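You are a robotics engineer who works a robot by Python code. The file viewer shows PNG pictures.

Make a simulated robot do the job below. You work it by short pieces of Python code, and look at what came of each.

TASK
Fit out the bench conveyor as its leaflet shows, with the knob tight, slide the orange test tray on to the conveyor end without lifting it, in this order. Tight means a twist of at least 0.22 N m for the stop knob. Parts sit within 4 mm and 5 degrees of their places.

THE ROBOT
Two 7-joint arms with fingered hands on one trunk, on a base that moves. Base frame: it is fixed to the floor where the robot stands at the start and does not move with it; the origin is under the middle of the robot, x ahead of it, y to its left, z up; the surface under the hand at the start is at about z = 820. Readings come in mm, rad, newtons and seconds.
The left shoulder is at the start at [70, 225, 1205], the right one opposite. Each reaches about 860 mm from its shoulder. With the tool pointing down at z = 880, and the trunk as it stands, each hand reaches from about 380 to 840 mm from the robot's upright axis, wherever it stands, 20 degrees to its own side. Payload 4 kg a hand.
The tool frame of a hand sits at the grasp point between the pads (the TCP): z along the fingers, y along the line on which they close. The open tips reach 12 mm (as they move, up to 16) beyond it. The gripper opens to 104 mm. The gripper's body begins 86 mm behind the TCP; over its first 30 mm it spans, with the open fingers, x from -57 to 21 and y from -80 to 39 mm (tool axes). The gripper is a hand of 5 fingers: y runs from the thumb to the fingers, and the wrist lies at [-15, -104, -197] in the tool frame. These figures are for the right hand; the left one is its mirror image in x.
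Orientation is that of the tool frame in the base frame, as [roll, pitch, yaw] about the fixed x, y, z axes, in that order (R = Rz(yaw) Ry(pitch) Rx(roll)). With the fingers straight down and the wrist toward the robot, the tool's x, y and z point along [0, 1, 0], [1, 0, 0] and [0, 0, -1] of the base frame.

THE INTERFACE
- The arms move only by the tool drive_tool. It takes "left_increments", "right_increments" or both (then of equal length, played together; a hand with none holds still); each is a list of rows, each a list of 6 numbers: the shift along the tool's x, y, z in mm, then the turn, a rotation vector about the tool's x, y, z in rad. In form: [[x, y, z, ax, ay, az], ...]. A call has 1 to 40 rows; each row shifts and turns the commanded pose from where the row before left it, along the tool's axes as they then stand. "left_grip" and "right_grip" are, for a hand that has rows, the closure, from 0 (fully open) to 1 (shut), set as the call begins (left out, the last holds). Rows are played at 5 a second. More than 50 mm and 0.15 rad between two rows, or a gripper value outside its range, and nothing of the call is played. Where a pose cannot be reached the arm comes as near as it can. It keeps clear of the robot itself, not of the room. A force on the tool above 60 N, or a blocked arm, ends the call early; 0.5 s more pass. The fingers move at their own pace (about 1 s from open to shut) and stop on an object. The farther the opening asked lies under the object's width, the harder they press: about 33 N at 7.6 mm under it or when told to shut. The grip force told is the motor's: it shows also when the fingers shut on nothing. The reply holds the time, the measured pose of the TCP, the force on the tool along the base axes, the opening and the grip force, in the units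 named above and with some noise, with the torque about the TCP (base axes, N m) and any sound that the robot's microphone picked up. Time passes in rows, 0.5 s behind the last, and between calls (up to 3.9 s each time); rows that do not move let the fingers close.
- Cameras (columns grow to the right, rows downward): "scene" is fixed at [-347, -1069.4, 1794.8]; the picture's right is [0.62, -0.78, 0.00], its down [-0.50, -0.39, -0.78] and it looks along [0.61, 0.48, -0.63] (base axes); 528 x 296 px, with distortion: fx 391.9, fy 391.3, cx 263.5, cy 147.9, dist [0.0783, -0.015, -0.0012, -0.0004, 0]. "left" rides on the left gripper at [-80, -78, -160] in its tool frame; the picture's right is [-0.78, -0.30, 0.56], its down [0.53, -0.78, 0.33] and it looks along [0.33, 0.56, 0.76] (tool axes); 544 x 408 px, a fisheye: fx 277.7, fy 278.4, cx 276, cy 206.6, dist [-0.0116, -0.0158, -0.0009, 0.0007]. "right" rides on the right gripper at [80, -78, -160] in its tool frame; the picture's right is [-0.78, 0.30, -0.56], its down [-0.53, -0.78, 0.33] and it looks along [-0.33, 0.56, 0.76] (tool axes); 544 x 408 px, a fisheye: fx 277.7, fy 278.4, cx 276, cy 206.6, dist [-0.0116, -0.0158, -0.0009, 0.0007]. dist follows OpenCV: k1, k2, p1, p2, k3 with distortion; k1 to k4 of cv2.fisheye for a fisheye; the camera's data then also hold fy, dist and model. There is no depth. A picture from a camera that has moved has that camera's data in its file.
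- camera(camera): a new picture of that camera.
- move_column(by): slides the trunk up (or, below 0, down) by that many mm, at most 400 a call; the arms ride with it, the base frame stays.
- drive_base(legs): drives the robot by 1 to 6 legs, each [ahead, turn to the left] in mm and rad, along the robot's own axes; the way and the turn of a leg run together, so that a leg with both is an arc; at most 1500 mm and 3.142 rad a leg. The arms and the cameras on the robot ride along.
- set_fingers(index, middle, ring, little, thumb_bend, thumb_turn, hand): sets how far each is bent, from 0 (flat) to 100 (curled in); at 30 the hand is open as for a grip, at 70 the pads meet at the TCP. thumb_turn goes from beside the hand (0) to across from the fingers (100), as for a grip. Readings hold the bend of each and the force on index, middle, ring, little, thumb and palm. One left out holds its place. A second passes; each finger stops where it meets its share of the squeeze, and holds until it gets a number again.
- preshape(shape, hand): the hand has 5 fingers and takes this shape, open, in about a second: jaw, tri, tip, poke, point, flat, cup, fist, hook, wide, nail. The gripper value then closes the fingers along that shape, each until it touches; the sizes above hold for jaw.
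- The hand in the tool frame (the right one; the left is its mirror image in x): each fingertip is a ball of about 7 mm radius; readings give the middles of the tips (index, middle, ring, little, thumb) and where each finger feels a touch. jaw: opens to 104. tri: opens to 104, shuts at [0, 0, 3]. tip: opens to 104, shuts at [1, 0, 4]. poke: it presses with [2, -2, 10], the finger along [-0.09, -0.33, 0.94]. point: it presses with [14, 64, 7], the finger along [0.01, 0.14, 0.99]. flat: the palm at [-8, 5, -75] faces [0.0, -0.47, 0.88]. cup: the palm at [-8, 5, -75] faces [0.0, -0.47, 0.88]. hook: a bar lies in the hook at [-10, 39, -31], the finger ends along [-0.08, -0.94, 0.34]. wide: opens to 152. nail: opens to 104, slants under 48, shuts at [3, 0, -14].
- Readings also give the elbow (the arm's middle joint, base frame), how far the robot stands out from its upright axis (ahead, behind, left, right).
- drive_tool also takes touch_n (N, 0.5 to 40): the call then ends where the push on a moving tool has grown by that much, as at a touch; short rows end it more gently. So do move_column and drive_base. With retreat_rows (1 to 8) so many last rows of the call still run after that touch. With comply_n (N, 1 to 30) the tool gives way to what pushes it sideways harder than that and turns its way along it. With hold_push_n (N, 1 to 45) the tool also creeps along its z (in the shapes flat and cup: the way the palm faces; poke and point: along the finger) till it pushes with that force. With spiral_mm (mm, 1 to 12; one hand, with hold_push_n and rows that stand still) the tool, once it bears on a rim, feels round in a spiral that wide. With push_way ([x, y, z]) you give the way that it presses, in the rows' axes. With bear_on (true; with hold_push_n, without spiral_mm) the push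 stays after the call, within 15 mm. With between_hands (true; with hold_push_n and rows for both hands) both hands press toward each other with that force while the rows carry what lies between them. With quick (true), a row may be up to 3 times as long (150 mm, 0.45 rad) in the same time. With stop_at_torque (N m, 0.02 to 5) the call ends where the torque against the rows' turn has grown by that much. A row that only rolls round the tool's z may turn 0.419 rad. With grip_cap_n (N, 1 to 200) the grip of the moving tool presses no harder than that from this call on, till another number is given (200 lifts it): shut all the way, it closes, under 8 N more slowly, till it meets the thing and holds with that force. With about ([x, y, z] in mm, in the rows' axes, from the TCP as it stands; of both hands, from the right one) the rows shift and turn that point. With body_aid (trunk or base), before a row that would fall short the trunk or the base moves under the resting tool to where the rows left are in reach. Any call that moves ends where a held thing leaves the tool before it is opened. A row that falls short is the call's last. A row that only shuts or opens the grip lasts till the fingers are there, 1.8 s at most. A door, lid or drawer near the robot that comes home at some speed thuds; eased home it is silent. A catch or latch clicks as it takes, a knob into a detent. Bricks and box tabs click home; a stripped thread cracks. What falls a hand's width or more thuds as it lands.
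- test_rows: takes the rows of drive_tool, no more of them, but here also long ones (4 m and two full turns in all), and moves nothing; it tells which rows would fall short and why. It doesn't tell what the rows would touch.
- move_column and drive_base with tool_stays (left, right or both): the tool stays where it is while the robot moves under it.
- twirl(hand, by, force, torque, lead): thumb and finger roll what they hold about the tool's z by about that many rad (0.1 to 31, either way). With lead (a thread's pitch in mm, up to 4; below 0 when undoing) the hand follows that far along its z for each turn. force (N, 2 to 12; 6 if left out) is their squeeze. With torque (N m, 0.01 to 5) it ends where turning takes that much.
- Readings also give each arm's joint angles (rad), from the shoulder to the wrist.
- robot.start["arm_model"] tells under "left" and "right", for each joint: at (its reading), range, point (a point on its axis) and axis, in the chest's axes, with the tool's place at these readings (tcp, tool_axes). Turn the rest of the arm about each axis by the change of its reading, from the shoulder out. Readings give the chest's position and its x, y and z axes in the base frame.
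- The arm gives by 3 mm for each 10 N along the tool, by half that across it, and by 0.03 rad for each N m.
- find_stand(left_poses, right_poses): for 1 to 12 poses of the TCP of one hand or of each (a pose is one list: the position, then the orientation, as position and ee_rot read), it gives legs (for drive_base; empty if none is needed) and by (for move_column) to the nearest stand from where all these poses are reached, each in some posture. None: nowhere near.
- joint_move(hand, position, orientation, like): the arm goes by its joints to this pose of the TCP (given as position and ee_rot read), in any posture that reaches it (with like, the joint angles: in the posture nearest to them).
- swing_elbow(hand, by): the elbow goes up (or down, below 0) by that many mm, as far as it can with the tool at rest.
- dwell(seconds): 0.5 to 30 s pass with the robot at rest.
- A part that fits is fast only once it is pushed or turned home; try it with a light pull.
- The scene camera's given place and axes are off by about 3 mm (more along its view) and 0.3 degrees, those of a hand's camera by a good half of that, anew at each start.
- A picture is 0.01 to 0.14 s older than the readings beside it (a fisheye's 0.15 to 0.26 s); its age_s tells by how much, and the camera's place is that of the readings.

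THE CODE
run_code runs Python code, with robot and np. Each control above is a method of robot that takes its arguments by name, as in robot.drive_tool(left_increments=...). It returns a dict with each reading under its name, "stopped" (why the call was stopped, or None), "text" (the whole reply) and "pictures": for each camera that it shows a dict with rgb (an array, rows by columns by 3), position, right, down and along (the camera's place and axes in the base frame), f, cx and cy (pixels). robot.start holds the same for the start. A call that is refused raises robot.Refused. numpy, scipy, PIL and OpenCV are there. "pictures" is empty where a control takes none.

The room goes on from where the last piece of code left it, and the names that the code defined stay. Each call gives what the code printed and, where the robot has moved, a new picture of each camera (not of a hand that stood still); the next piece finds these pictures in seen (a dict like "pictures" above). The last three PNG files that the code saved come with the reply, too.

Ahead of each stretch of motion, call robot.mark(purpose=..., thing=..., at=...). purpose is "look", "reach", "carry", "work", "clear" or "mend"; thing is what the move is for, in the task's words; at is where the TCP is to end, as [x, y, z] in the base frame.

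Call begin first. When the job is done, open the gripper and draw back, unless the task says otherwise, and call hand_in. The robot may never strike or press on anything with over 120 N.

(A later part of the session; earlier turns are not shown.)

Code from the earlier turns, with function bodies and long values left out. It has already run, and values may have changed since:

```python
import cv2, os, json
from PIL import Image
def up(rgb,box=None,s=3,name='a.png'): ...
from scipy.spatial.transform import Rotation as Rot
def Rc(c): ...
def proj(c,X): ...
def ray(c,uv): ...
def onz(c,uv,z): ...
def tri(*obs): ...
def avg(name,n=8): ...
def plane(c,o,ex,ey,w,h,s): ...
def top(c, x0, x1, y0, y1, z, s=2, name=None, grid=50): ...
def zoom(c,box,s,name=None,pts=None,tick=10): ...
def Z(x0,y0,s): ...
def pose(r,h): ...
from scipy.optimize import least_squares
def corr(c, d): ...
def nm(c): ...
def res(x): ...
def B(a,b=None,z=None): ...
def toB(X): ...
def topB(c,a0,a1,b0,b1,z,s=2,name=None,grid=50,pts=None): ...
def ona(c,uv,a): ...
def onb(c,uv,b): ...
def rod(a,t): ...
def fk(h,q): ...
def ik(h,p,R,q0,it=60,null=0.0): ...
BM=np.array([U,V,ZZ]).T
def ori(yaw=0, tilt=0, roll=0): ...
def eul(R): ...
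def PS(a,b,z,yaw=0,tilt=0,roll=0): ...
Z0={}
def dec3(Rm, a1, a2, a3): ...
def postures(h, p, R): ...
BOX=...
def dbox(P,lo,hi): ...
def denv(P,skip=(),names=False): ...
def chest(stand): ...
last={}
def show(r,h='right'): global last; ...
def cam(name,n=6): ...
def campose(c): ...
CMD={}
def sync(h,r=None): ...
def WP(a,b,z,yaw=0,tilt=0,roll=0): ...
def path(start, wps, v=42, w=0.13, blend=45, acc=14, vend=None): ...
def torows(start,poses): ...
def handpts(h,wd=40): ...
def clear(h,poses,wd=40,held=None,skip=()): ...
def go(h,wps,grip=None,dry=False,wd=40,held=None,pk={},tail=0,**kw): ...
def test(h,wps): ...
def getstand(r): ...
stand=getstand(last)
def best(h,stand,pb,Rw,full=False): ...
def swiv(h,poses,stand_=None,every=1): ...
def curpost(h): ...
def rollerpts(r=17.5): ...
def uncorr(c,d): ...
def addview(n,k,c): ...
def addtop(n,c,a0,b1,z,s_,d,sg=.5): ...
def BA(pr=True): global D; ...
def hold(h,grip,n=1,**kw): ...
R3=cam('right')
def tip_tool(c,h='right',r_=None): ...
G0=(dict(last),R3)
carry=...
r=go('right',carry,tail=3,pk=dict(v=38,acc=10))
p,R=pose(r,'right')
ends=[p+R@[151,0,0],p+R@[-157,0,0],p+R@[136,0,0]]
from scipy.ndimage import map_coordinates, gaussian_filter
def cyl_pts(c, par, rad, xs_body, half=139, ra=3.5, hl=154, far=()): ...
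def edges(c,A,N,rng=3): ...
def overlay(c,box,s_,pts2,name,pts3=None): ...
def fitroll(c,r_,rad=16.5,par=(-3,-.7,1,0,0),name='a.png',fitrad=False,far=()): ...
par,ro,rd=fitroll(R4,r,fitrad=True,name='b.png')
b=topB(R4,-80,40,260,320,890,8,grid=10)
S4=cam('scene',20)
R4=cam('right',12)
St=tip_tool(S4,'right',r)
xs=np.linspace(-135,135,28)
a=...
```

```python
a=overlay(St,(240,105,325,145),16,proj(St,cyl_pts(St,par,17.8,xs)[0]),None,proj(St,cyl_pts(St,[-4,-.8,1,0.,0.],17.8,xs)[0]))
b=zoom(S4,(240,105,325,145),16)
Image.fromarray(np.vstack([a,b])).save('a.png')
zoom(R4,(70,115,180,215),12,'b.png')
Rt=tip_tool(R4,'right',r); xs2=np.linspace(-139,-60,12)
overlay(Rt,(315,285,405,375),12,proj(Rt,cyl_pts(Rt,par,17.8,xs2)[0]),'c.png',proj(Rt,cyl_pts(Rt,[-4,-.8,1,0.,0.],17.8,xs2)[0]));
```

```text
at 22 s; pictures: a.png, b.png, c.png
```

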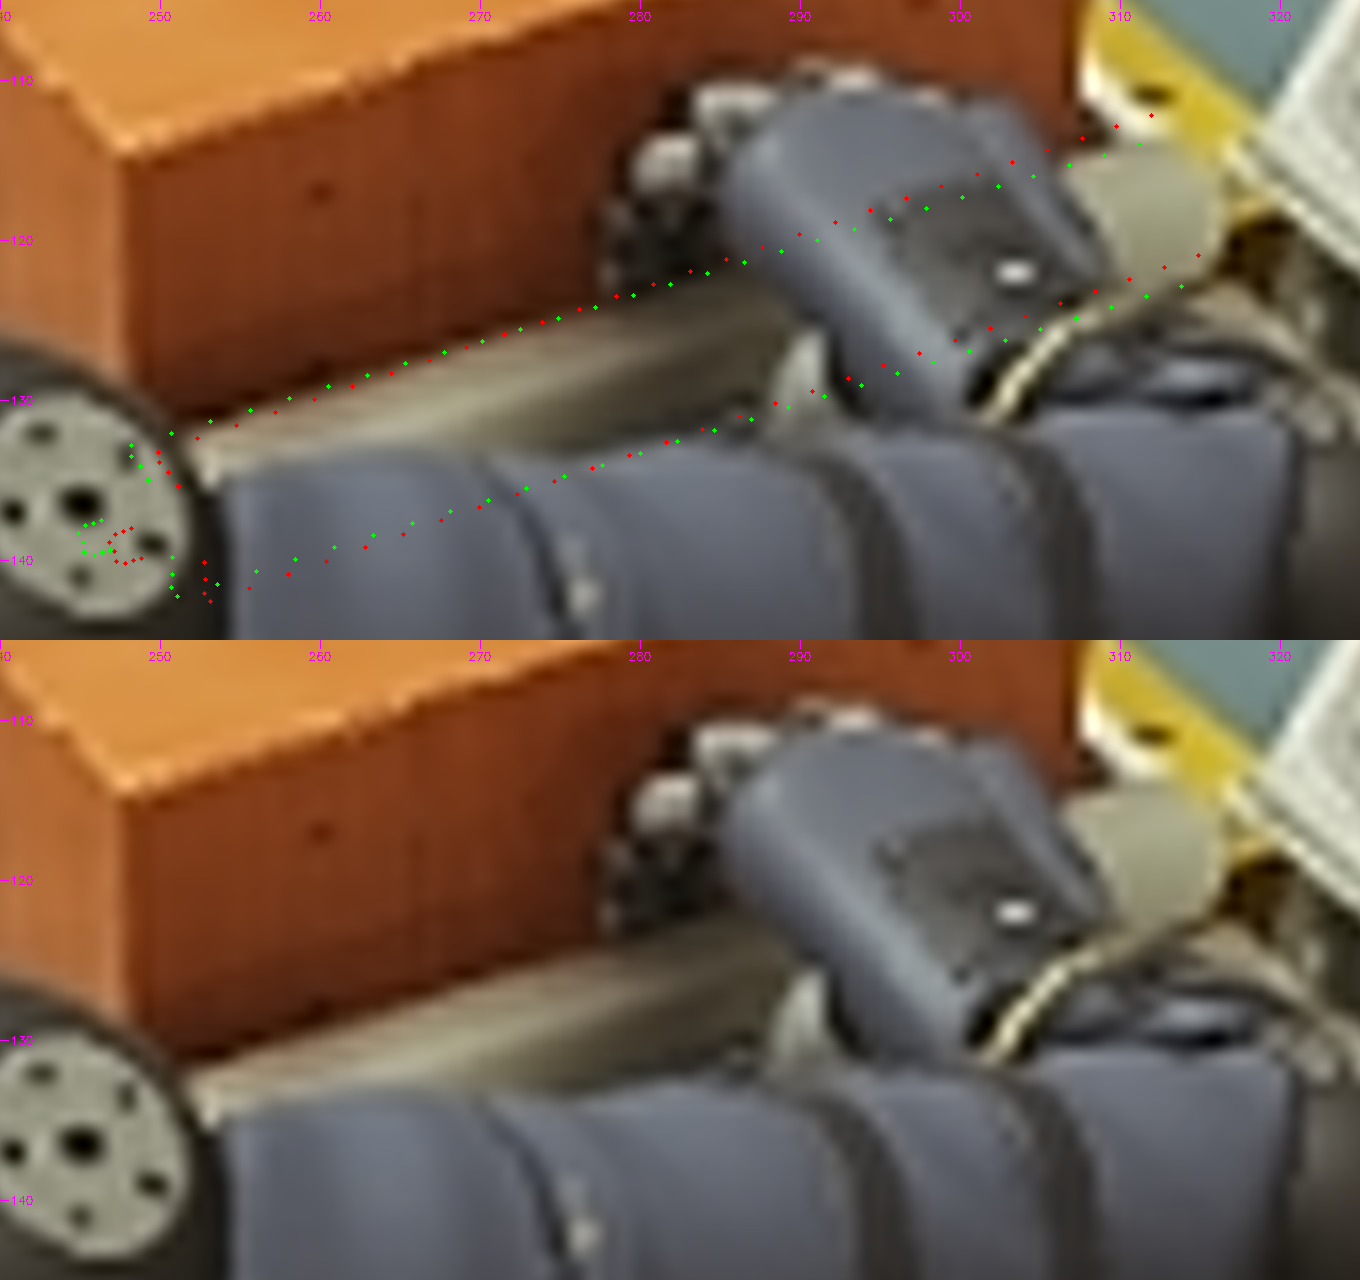

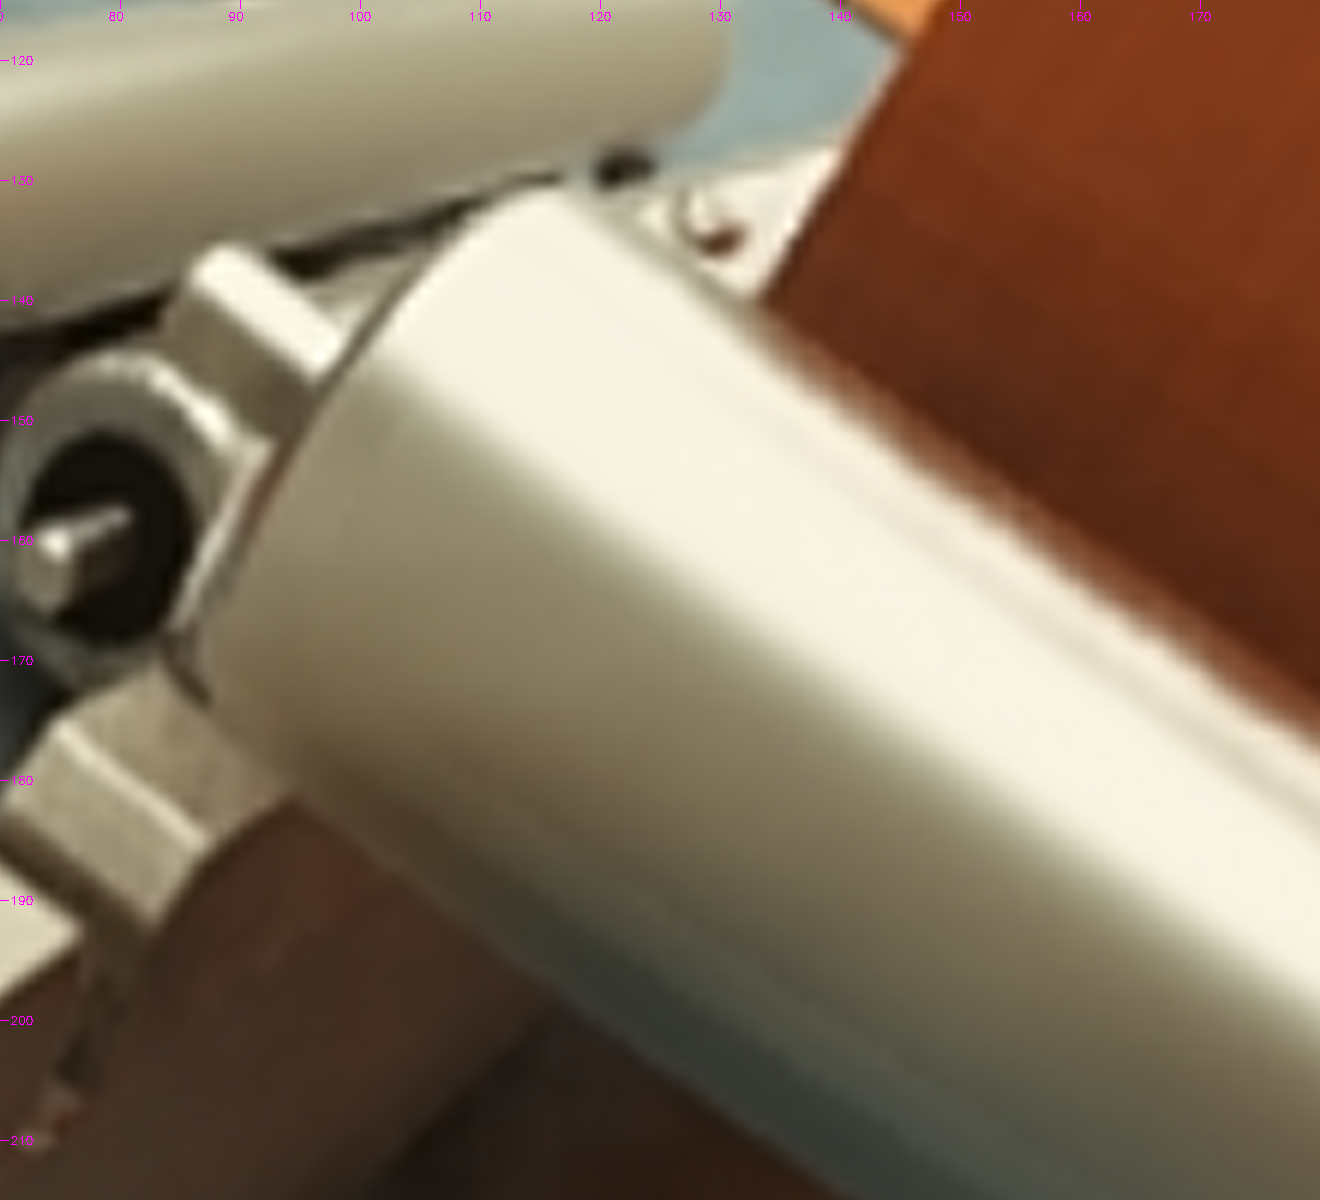

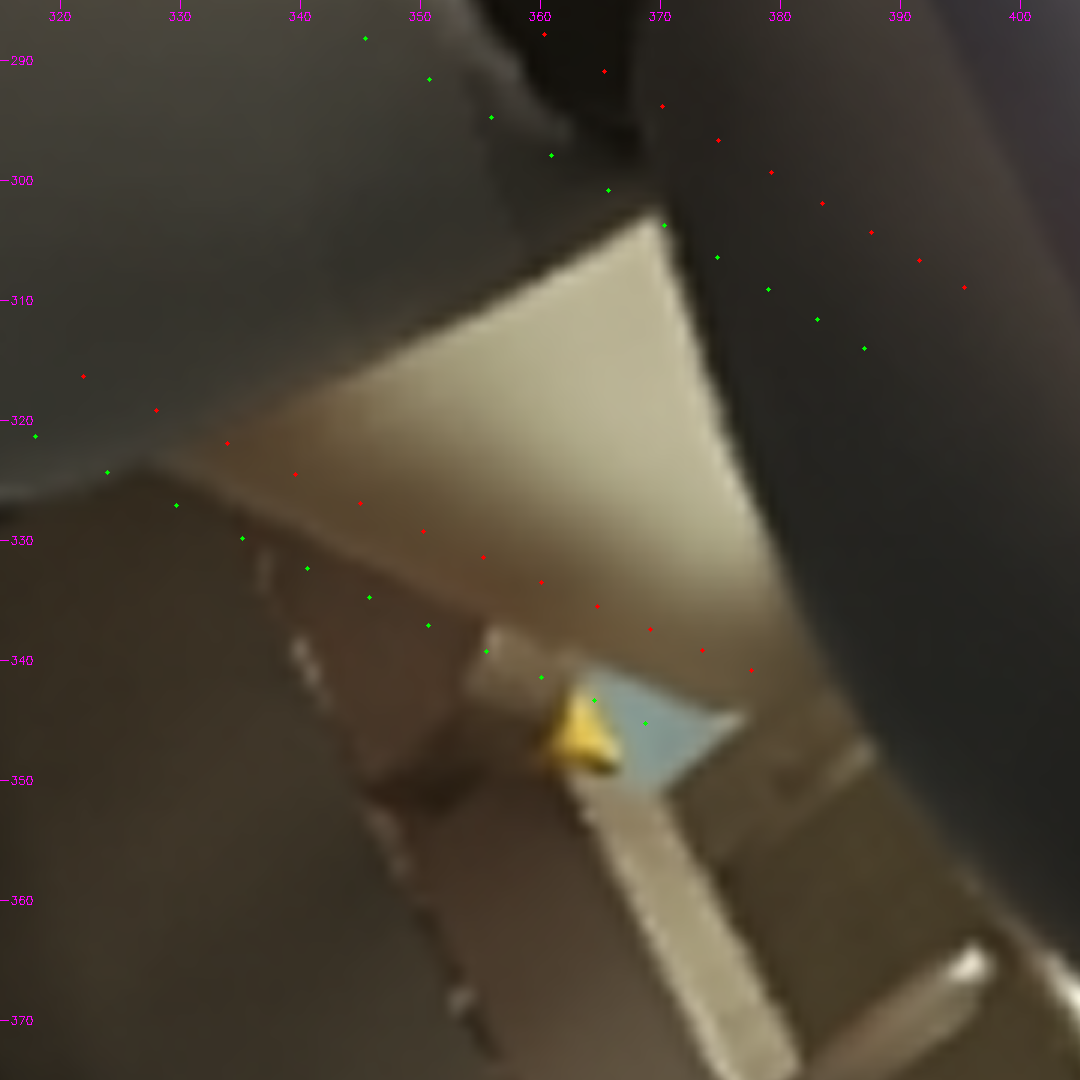

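```python
def axfit(sets,tips_=(),rims=(),x0=(-4,-.8,2,0,0),rad=17.9,pri=(3,1,6,.05,.05)):
    x0=np.array(x0,float)
    def f(x):
        d=np.array([1,x[3],x[4]]); d/=np.linalg.norm(d); o=np.array([0,x[1],x[2]])+d*x[0]; r_=[]
        for c,pts,rr,sg in sets:
            for uv in pts:
                v=ray(c,uv); n=np.cross(v,d); n/=np.linalg.norm(n); r_.append((abs((o-c['position'])@n)-(rr or rad))/sg)
        for c,uv,s_,sg in tips_: r_+=list((proj(c,o+d*s_)-uv)/sg)
        for c,uv,s_,sg in rims:
            v=ray(c,uv); t=((o+d*s_-c['position'])@d)/(v@d); q=c['position']+v*t-(o+d*s_); r_.append((np.linalg.norm(q)-rad+.5)*abs(v@d)/sg)
        return np.concatenate([r_,(x-x0)/pri])
    s=least_squares(f,x0,loss='soft_l1',x_scale=[1,1,1,.01,.01]); x=s.x
    print('fit',x.round(3),'sd',np.sqrt(np.diag(np.linalg.inv(s.jac.T@s.jac))).round(3)); print(s.fun.round(1))
    d=np.array([1,x[3],x[4]]); d/=np.linalg.norm(d); o=np.array([0,x[1],x[2]])+d*x[0]
    return x,o,d
zb=Z(70,115,12); zc=Z(315,285,12)
up_=[zb(*q) for q in [(590,195),(700,265),(765,303),(850,368),(1000,478),(1150,590),(1300,700)]]
lo_=[zb(*q) for q in [(295,795),(400,888),(545,1012),(700,1112)]]+[(144.3,217.6),(160,228.4),(175.7,238.8),(191.6,249.2)]+[zc(*q) for q in [(170,472),(300,540),(420,592),(590,660),(740,710)]]
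x,ro,rd=axfit([(Rt,up_+lo_,None,.4),(St,[(255,131.3),(265,128.4),(275,125.2),(285,122.5),(308,114.6),(311,113.9)],None,1.5),(Rt,[zb(240,245),zb(340,318)],3.9,.5)],
  rims=[(Rt,zb(330,372),139,.5),(Rt,zb(440,240),139,.5),(Rt,zb(215,575),139,.5),(St,(316.4,118.5),-139,2),(Rt,zb(190,270),154,1e3)])
p,R=pose(r,'right'); print(toB(p+R@(ro+154*rd)).round(1),toB(p+R@(ro-154*rd)).round(1))
overlay(Rt,(60,105,290,300),6,proj(Rt,cyl_pts(Rt,x,17.9,np.linspace(0,135,20),ra=3.9)[0]),'a.png');
```

```text
fit [-6.063 -1.599  4.876  0.016 -0.007] sd [0.528 0.615 1.731 0.006 0.017]
[-1.3 -0.2  0.8  0.5  0.3 -0.3 -0.7 -1.3  0.1  1.9  0.8 -0.7 -0.4 -0.2
  0.3 -0.   1.1  0.7 -0.7 -3.5 -0.  -0.7 -0.7 -1.8 -0.5 -1.1  0.3  0.7
 -0.3 -0.   0.  -1.1 -0.  -0.7 -0.8  0.5  0.3 -0.1]
[-43.   -5.9 923.2] [-41.  302.  918.7]
at 22 s; pictures: a.png
```

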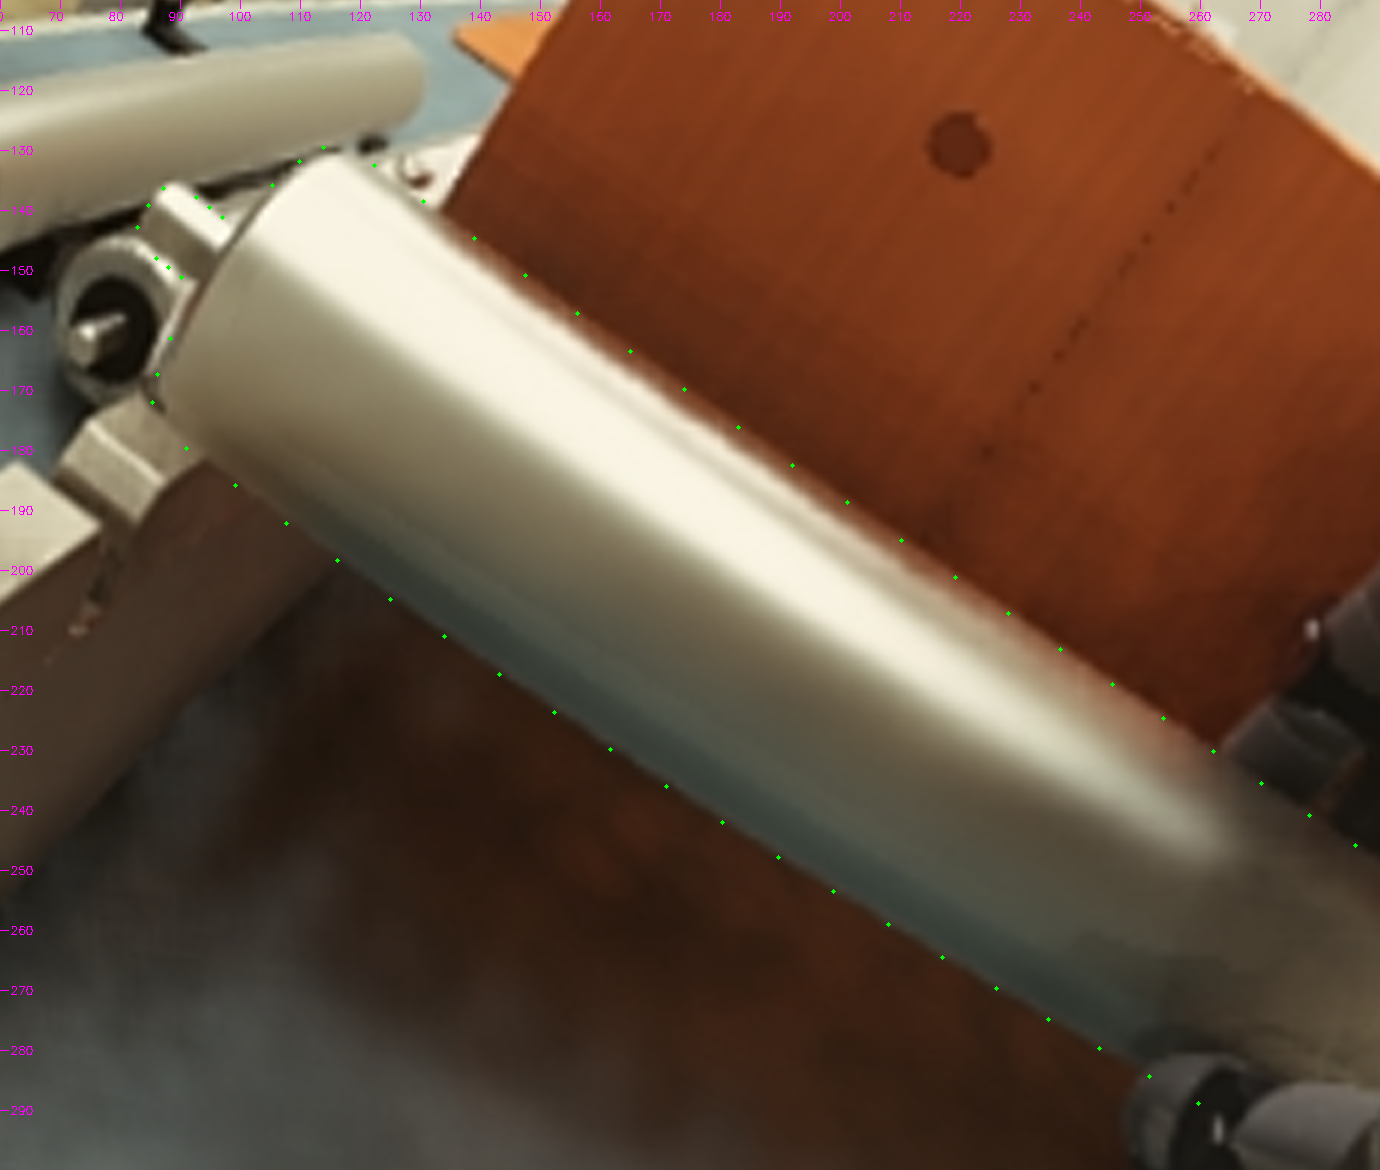

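```python
def rel(h,da=0,db=0,dz=0,rot=(0,0,0),base=None):
    p,R=base or CMD[h]; return (p+BM@np.array([da,db,dz],float),Rot.from_rotvec(BM@np.radians(rot)).as_matrix()@R)
r=go('right',[rel('right',-5,-1,-12,(0.4,0,0)),rel('right',-5,-1,-47,(0.4,0,0))],touch_n=4,pk=dict(v=4,acc=3,blend=4))
print(r['right_fingertips'],r['right_finger forces'])
R5=cam('right'); p,R=pose(r,'right'); print(toB(p+R@(ro+154*rd)).round(1),toB(p+R@(ro-154*rd)).round(1))
zoom(R5,(40,90,180,230),9,'a.png'); zoom(R5,(315,285,405,375),10,'b.png');
```

```text
t 26.0 stop stopped in row 14 (right hand): the force on the tool changed by as much as was asked; the commanded pose now lies on the row's line, as far along as the tool got right B [-44.7 141.5 882.2] y [-0.745 -0.009  0.667] z [-0.667  0.008 -0.745] F [-0.3 -0.4 -1.7] M [0.06 0.02 0.05] w 23.6 g 33.3 q [0.096, 0.827, -0.073, 0.941, 2.288, -1.543, -1.955] elb [ 137. -128. 1084.]
    ["right joints allow a turn about the tool's z of: [1.745, -1.222]", "stopped in row 14 (right hand): the force on the tool changed by as much as was asked; the commanded pose now lies on the row's line, as far along as the tool got"]
[[4.8, 21.1, 4.6], [-10.3, 20.9, 4.7], [-27.3, 19.5, -0.5], [-43.3, 17.7, -12.7], [0.1, -22.9, 2.5]] [15.1, 9.0, 4.7, 0.0, 29.8, 0.1]
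[-47.6  -6.3 878.2] [-45.9 301.6 876.8]
at 26 s; pictures: scene, right, a.png, b.png
```

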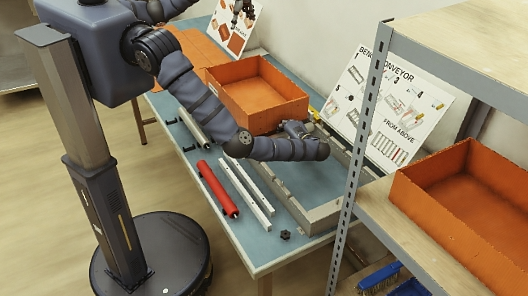

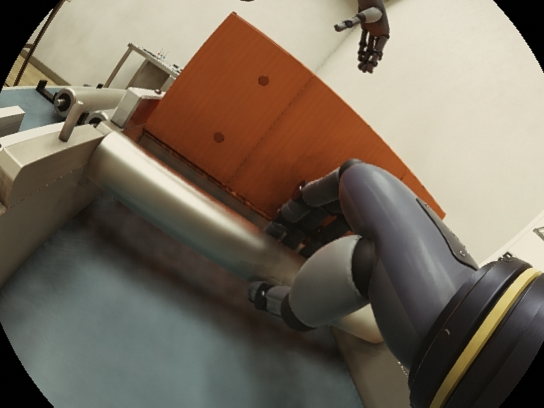

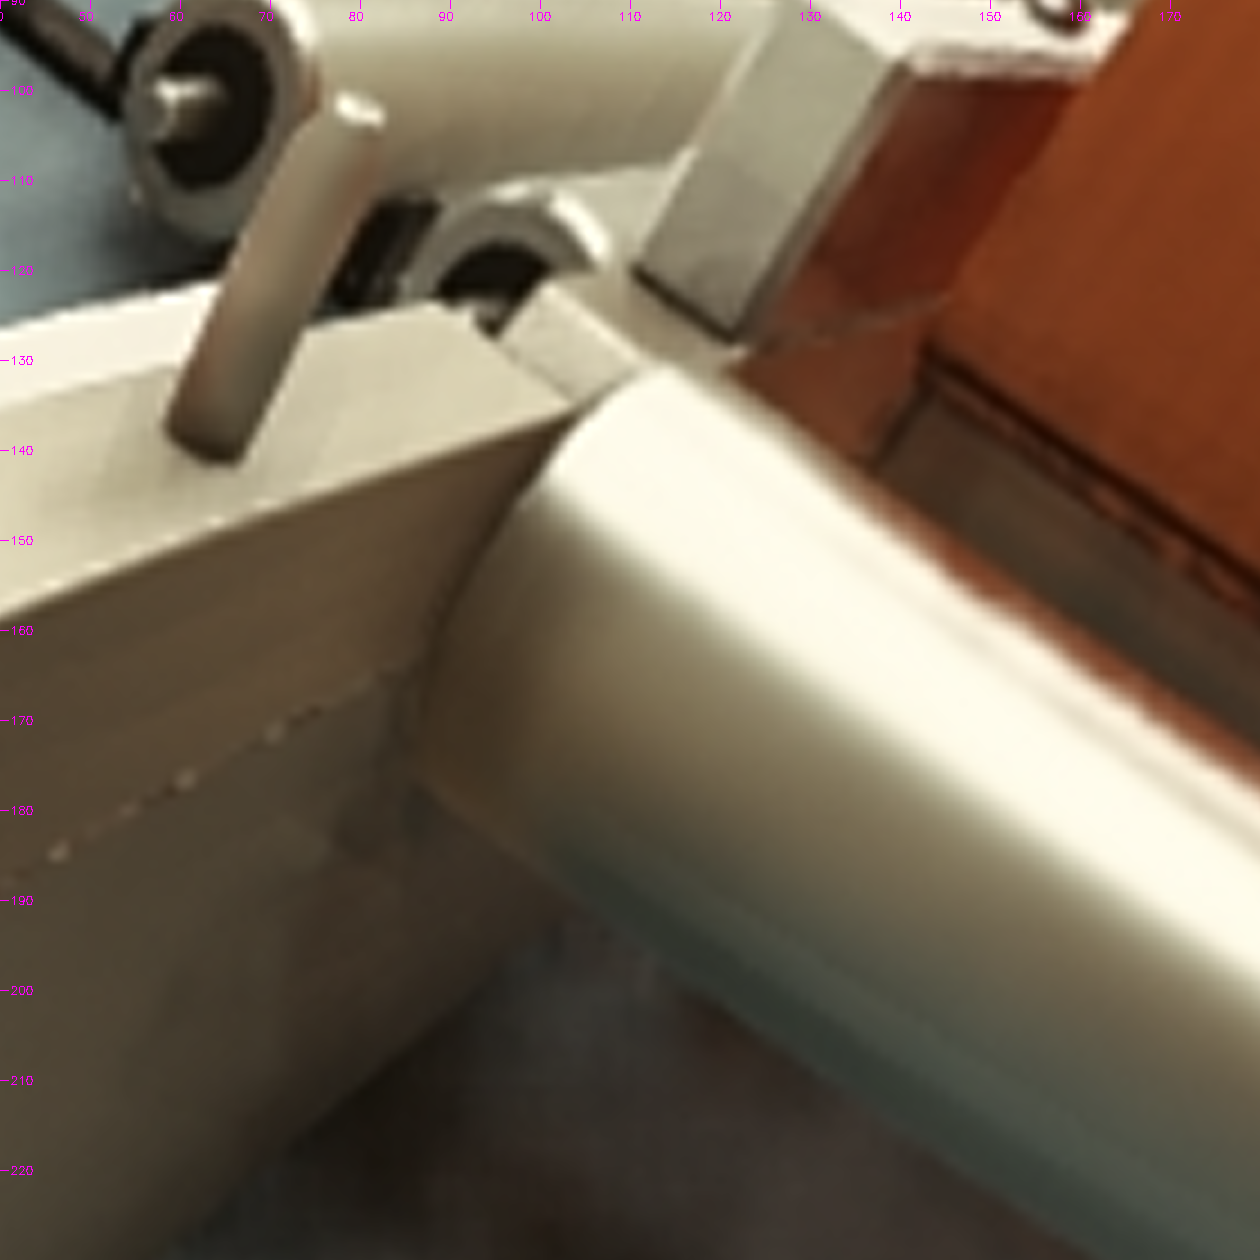

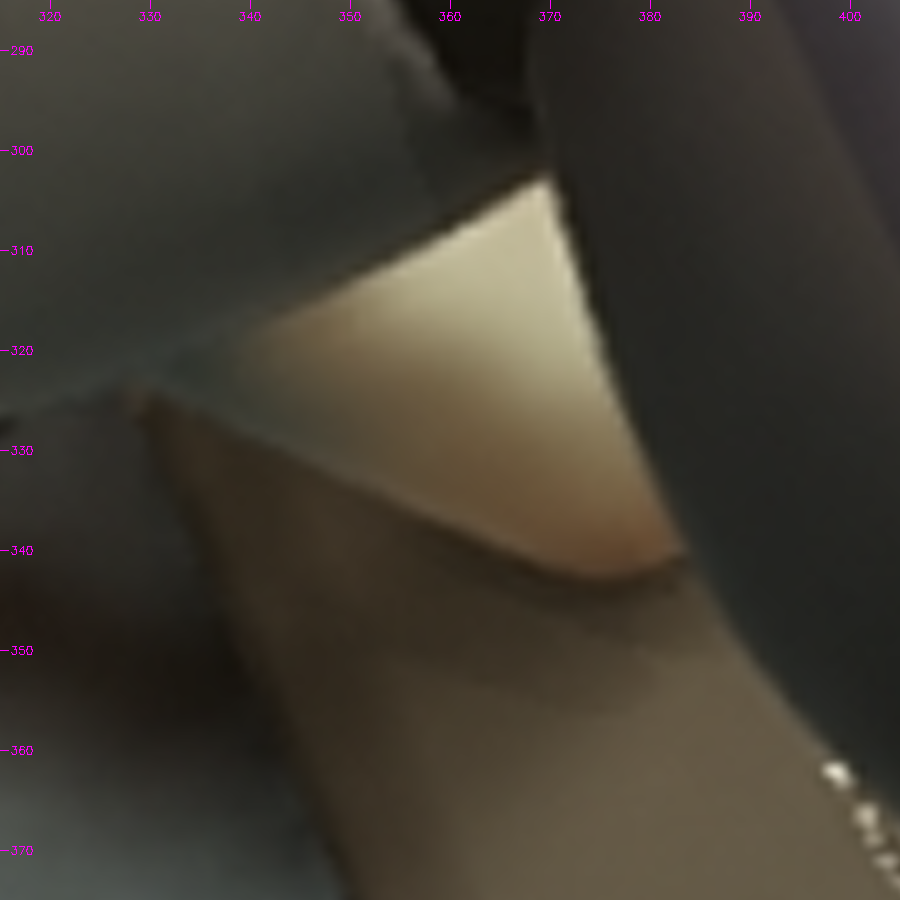

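```python
def armclear(h,poses,cols=(10,11,12,13),stand_=None):
    c,Rch=chest(stand_ or stand); out={}
    for col in cols:
        m=(999,)
        for i,(p,R) in enumerate(poses):
            o=postures(h,Rch.T@(toB(p)-c),Rch.T@BM.T@R)
            if o is None: continue
            Q,El,Wc,mg,d=o; e=El[int(col*2)]; t=np.linspace(0,1,8)[:,None]; Sx=Z0[h]['pts'][1]
            PP=np.vstack([e+(Wc-e)*t,Sx+(e-Sx)*t])@Rch.T+c; rr=np.concatenate([np.linspace(55,45,8),np.full(8,55)])
            for k,dd in denv(PP,names=True).items():
                if (dd-rr).min()<m[0]: m=(round(float((dd-rr).min())),k,i)
        out[col]=m
    return out
def back(h,d,base=None):
    p,R=base or CMD[h]; return (p-R[:,2]*d,R)
BOX['rol1']=([-65,7,860],[-29,285,895])
nxt=[back('right',70),WP(20,110,1030,95,25),WP(-130,15,1060,140,8),WP(-300,-95,960,178,-12),WP(-310,-117.5,885,180,-14)]
ps_=go('right',nxt,dry=True,wd=46); print(armclear('right',ps_+[WP(-310,-117.5,844,180,-14)]))
print(armclear('right',[WP(-310,-58,844,180,-22)]),clear('right',[WP(-310,-58,z,180,-22) for z in (845,870,900,930)],46))
```

```text
21 rows {('hand', 'tray'): (7, 0), ('hand', 'rol1'): (4, 0)}
every row is in reach
right fingertips at the last pose, as now bent (base frame): [[464.0, -55.0, 876.0], [470.0, -40.0, 876.0], [476.0, -26.0, 880.0], [482.0, -10.0, 893.0], [505.0, -67.0, 888.0]]
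{10: (52, 'tray', 21), 11: (46, 'tray', 21), 12: (35, 'tray', 21), 13: (39, 'tray', 20)}
{10: (39, 'tray', 0), 11: (39, 'tray', 0), 12: (34, 'tray', 0), 13: (34, 'tray', 0)} {('hand', 'table'): (2, 0), ('hand', 'near'): (11, 0), ('hand', 'fixN'): (11, 1), ('hand', 'tray'): (21, 0)}
at 26 s; pictures: scene
```

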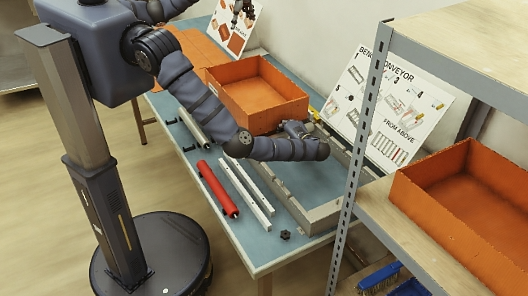

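```python
robot.mark(purpose='clear',thing='steel roller',at=back('right',35)[0].tolist())
r=hold('right',0.635,1)
r=go('right',[back('right',35)],pk=dict(v=20,acc=10,vend=30))
robot.mark(purpose='reach',thing='second steel roller',at=B(-310,-117.5,844).tolist())
r=go('right',[back('right',40)]+nxt[1:],grip=0.55,tail=1); curpost('right'); print(r['right_fingertips'])
R6=cam('right'); S6=cam('scene')
topB(R6,-500,-100,-200,30,846,3.5,'a.png',grid=25,pts=[(-468,-115.5),(-160,-115),(-468,-58),(-160,-57.5)])
topB(S6,-150,250,-50,350,878,3,'b.png',pts=[(-47,-8),(-47,300)])
```

```text
t 27.2 stop None right B [-44.8 141.6 880.3] y [-0.743 -0.006  0.67 ] z [-0.67   0.007 -0.743] F [ 0.6  0.1 -0.1] M [-0.    0.03  0.01] w 38.2 g 0.1 q [0.093, 0.827, -0.072, 0.944, 2.288, -1.539, -1.953] elb [ 138. -131. 1082.]
    ["right joints allow a turn about the tool's z of: [1.745, -1.222]"]
    tips [[5.9, 27.0, 3.8], [-10.7, 27.7, 3.9], [-28.2, 26.9, 0.4], [-42.8, 29.3, -12.2], [-0.2, -27.5, 3.0]] ff [0.1, 0.2, 0.0, 0.1, 0.0, 0.0]
t 28.4 stop None right B [-21.4 140.3 906.9] y [-0.743 -0.006  0.67 ] z [-0.67   0.007 -0.743] F [-0.   0.9 -0.3] M [-0.02  0.03  0.  ] w 38.4 g 0.1 q [0.049, 0.885, -0.017, 0.981, 2.323, -1.573, -1.916] elb [ 152. -131. 1096.]
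    ["right joints allow a turn about the tool's z of: [1.745, -1.222]"]
    off [-0.  -0.9 -1.4] [-0.17  0.17 -0.11]
t 33.2 stop None right B [-311.1 -115.6  886.5] y [-0.002 -0.971 -0.238] z [-0.002  0.238 -0.971] F [ 0.2 -0.4 -0.3] M [ 0.02  0.01 -0.03] w 46.7 g 0.0 q [0.656, 0.48, -1.251, 2.005, 1.182, -1.655, -1.375] elb [ -17.  -27. 1070.]
    ["right joints allow a turn about the tool's z of: [2.967, -2.967]"]
    off [-1.1  1.9  1.5] [-0.21  0.11 -0.1 ]
branch 3 col 12.5 score 1.0756643158897492
[[6.2, 29.8, 4.1], [-10.7, 31.0, 4.3], [-28.8, 31.2, 0.5], [-42.4, 32.5, -11.5], [0.2, -30.8, 3.1]]
at 33 s; pictures: scene, right, a.png, b.png
```

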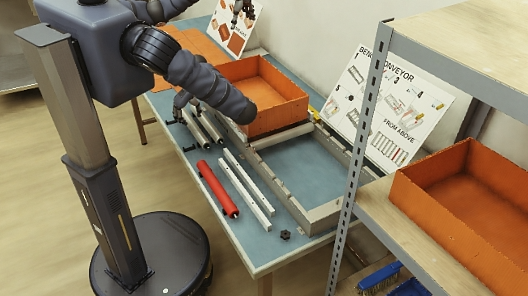

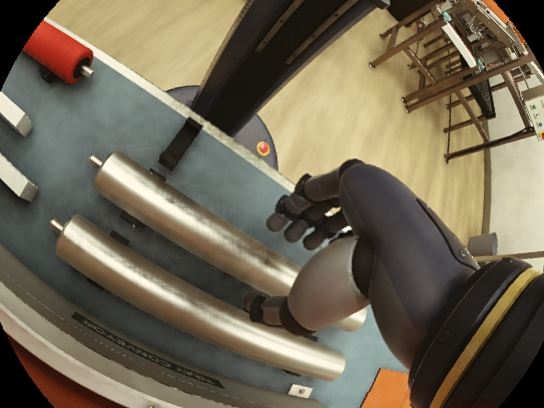

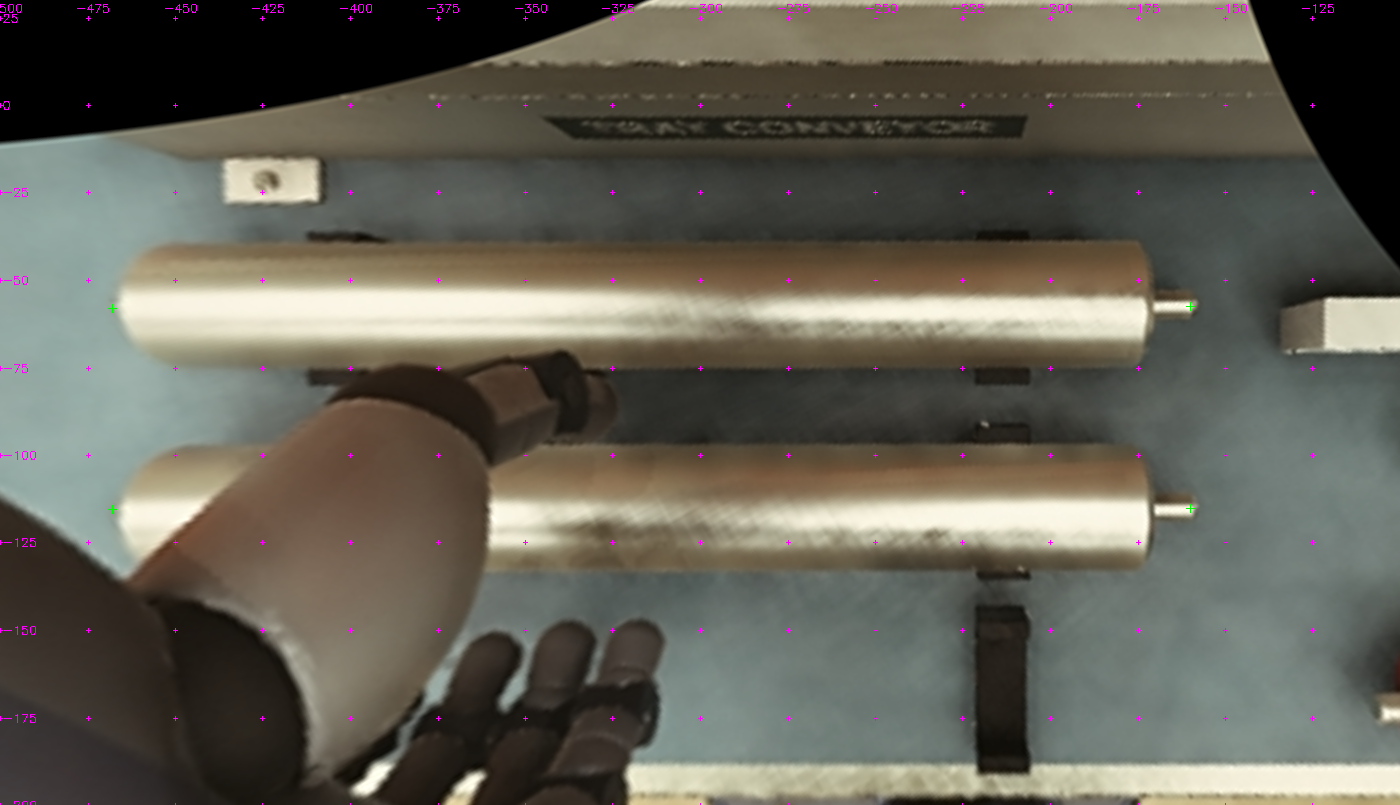

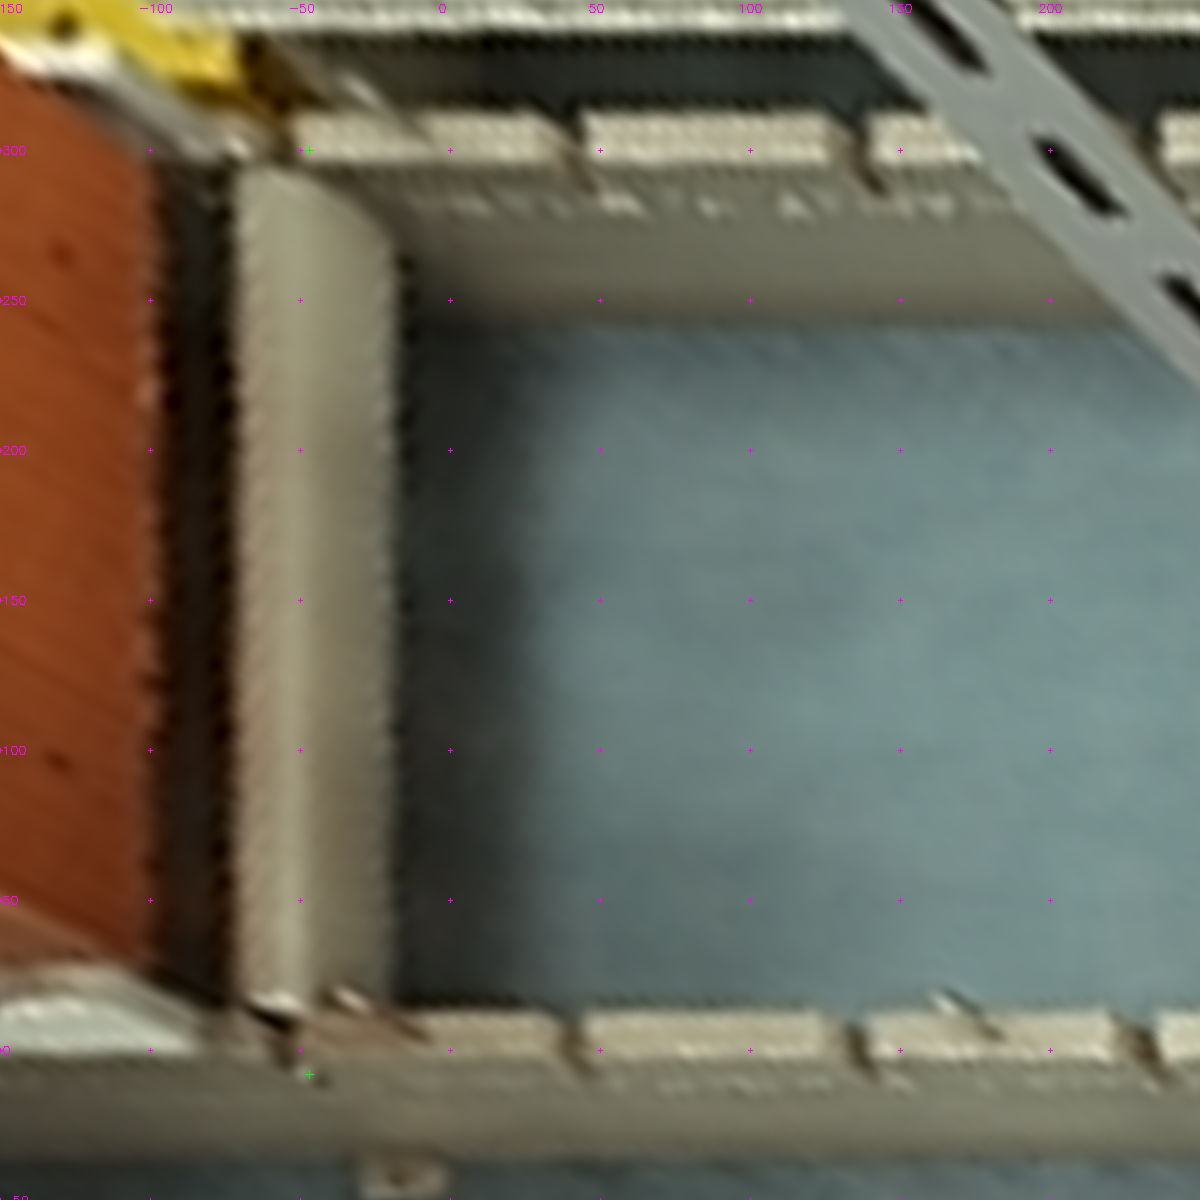

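```python
sync('right')
r=go('right',[WP(-309,-117,844,180,-14)],touch_n=8,pk=dict(v=12,acc=8))
if not r['stopped']:
    r=hold('right',1.0,1)
    R7=cam('right'); par0,_,_=fitroll(R7,r,rad=17.9,par=(-4,-1.5,-1,0.,0.))
    carry=[WP(-309,-115,935,180,-10),WP(-150,-40,1045,155,10),WP(25,115,1045,92,5),WP(47,142,985,90,0),WP(47,142,918,90,0)]
    ps_=go('right',carry,dry=True,wd=33,held=rollerpts(18)); print(armclear('right',ps_))
```

```text
t 35.4 stop None right B [-310.3 -117.5  842.1] y [-0.002 -0.971 -0.238] z [-0.002  0.238 -0.971] F [-0.   0.9 -0.8] M [-0.01 -0.04  0.03] w 46.7 g 0.1 q [0.609, 0.48, -1.293, 1.911, 1.117, -1.571, -1.454] elb [ -15.  -44. 1060.]
    ["right joints allow a turn about the tool's z of: [2.793, -2.793]"]
    off [-1.3 -0.5 -1.9] [-0.21  0.11 -0.1 ]
t 36.7 stop None right B [-310.7 -116.   841.6] y [-0.003 -0.971 -0.238] z [-0.     0.238 -0.971] F [ 1.8  1.2 -0.5] M [-0.01 -0.04  0.09] w 29.8 g 33.5 q [0.609, 0.478, -1.295, 1.909, 1.115, -1.571, -1.456] elb [ -15.  -44. 1060.]
    ["right joints allow a turn about the tool's z of: [2.793, -2.793]"]
    tips [[5.8, 20.6, 4.1], [-11.1, 21.6, 3.9], [-27.7, 21.8, 1.0], [-42.4, 18.8, -12.5], [0.0, -22.6, 3.4]] ff [12.1, 4.9, 3.5, 1.1, 21.6, 0.1]
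roller in tool: xc -3.9 y0 -2.3 z0 -0.5 sy -0.0139 sz -0.0188 r 17.90 cost 9.0
  ends B [-160.6 -112.9  845.7] [-468.5 -114.8  839.4]
21 rows {('hand', 'table'): (17, 0), ('held', 'table'): (15, 0), ('held', 'tray'): (21, 7), ('held', 'near'): (11, 20), ('held', 'far'): (16, 20), ('held', 'leaf'): (18, 20)}
every row is in reach
right fingertips at the last pose, as now bent (base frame): [[587.0, -466.0, 913.0], [603.0, -472.0, 913.0], [618.0, -478.0, 917.0], [631.0, -487.0, 929.0], [575.0, -509.0, 914.0]]
{10: (57, 'tray', 0), 11: (50, 'tray', 0), 12: (37, 'tray', 0), 13: (38, 'tray', 1)}
at 37 s; pictures: scene, right, a.png
```

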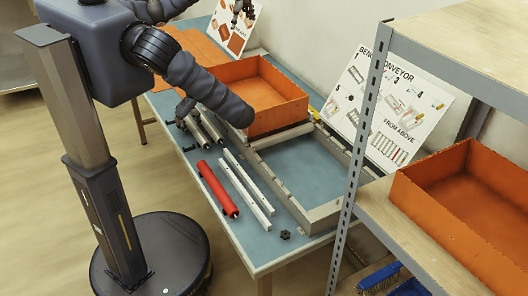

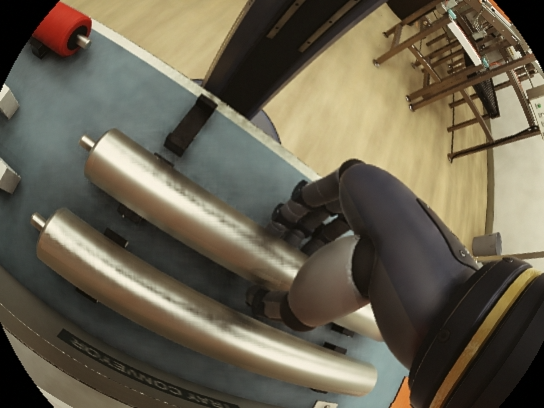

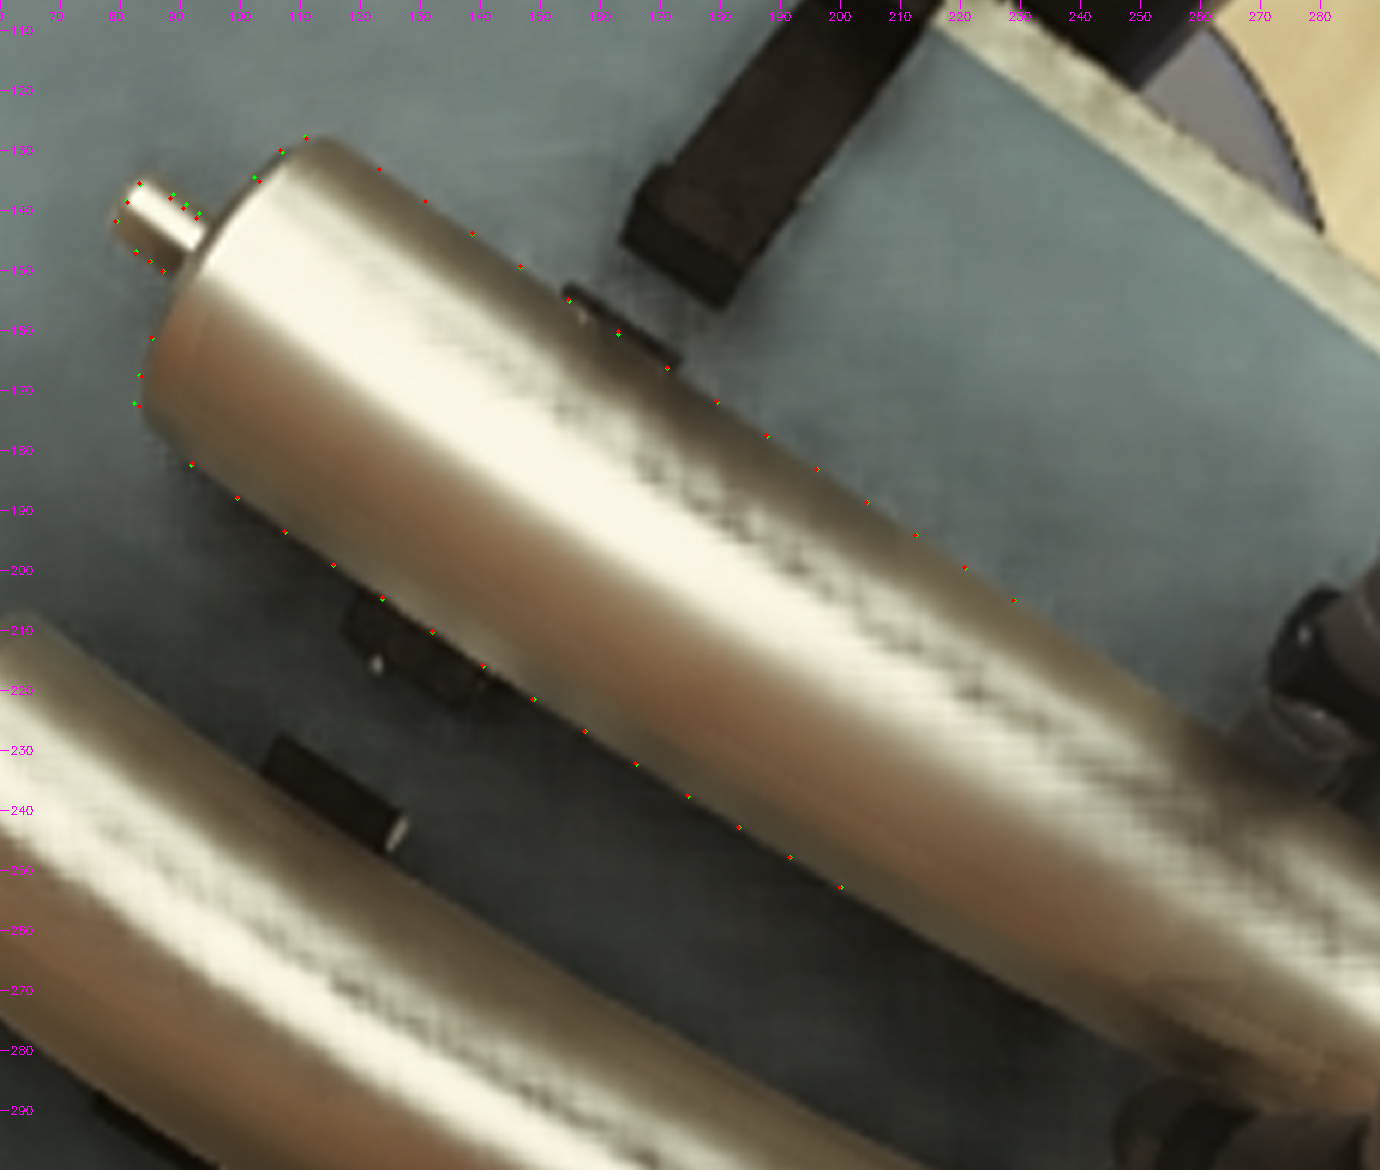

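```python
def nudge(h,r_=None,k=.4):
    p,R=pose(r_ or last,h); p0,R0_=CMD[h]; CMD[h]=(p0+k*(p-p0),Rot.from_rotvec(k*Rot.from_matrix(R@R0_.T).as_rotvec()).as_matrix()@R0_)
nudge('right',k=.6)
robot.mark(purpose='carry',thing='second steel roller',at=B(47,142,877).tolist())
r=go('right',carry,tail=2,pk=dict(v=40,acc=10)); curpost('right'); print(r['right_fingertips'],r['right_finger forces']); nudge('right')
R8=cam('right'); par,ro,rd=fitroll(R8,r,rad=17.9,par=par0[:5],name='a.png',far=(-125,-115,-105))
a=topB(R8,0,130,-30,30,890,8,grid=10); b=topB(R8,0,130,260,320,890,8,grid=10); Image.fromarray(np.vstack([b,a])).save('c.png')
```

```text
t 42.3 stop None right B [ 49.5 142.  919.4] y [-1.    -0.001 -0.004] z [ 0.004  0.002 -1.   ] F [ 0.6  0.5 -3.6] M [-0.03 -0.03 -0.02] w 23.9 g 33.3 q [0.257, 1.478, -0.745, 1.452, 2.276, -0.986, -1.639] elb [ 222. -109. 1266.]
    ["right joints allow a turn about the tool's z of: [1.571, -1.92]"]
    off [2.5 0.  1.4] [ 0.11 -0.21  0.05]
branch 3 col 7.0 score 1.8641613477954655
[[5.8, 20.6, 4.1], [-10.5, 21.1, 2.9], [-26.5, 20.8, 0.0], [-42.6, 17.2, -11.4], [0.0, -22.6, 3.4]] [17.6, 9.3, 4.5, 2.2, 33.5, 0.1]
roller in tool: xc -4.0 y0 -1.8 z0 2.1 sy -0.0213 sz -0.0904 r 17.90 cost 14.0
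  ends B [ 54.6  -7.4 930.5] [ 47.9 299.3 903.3]
at 42 s; pictures: scene, right, a.png, c.png
```

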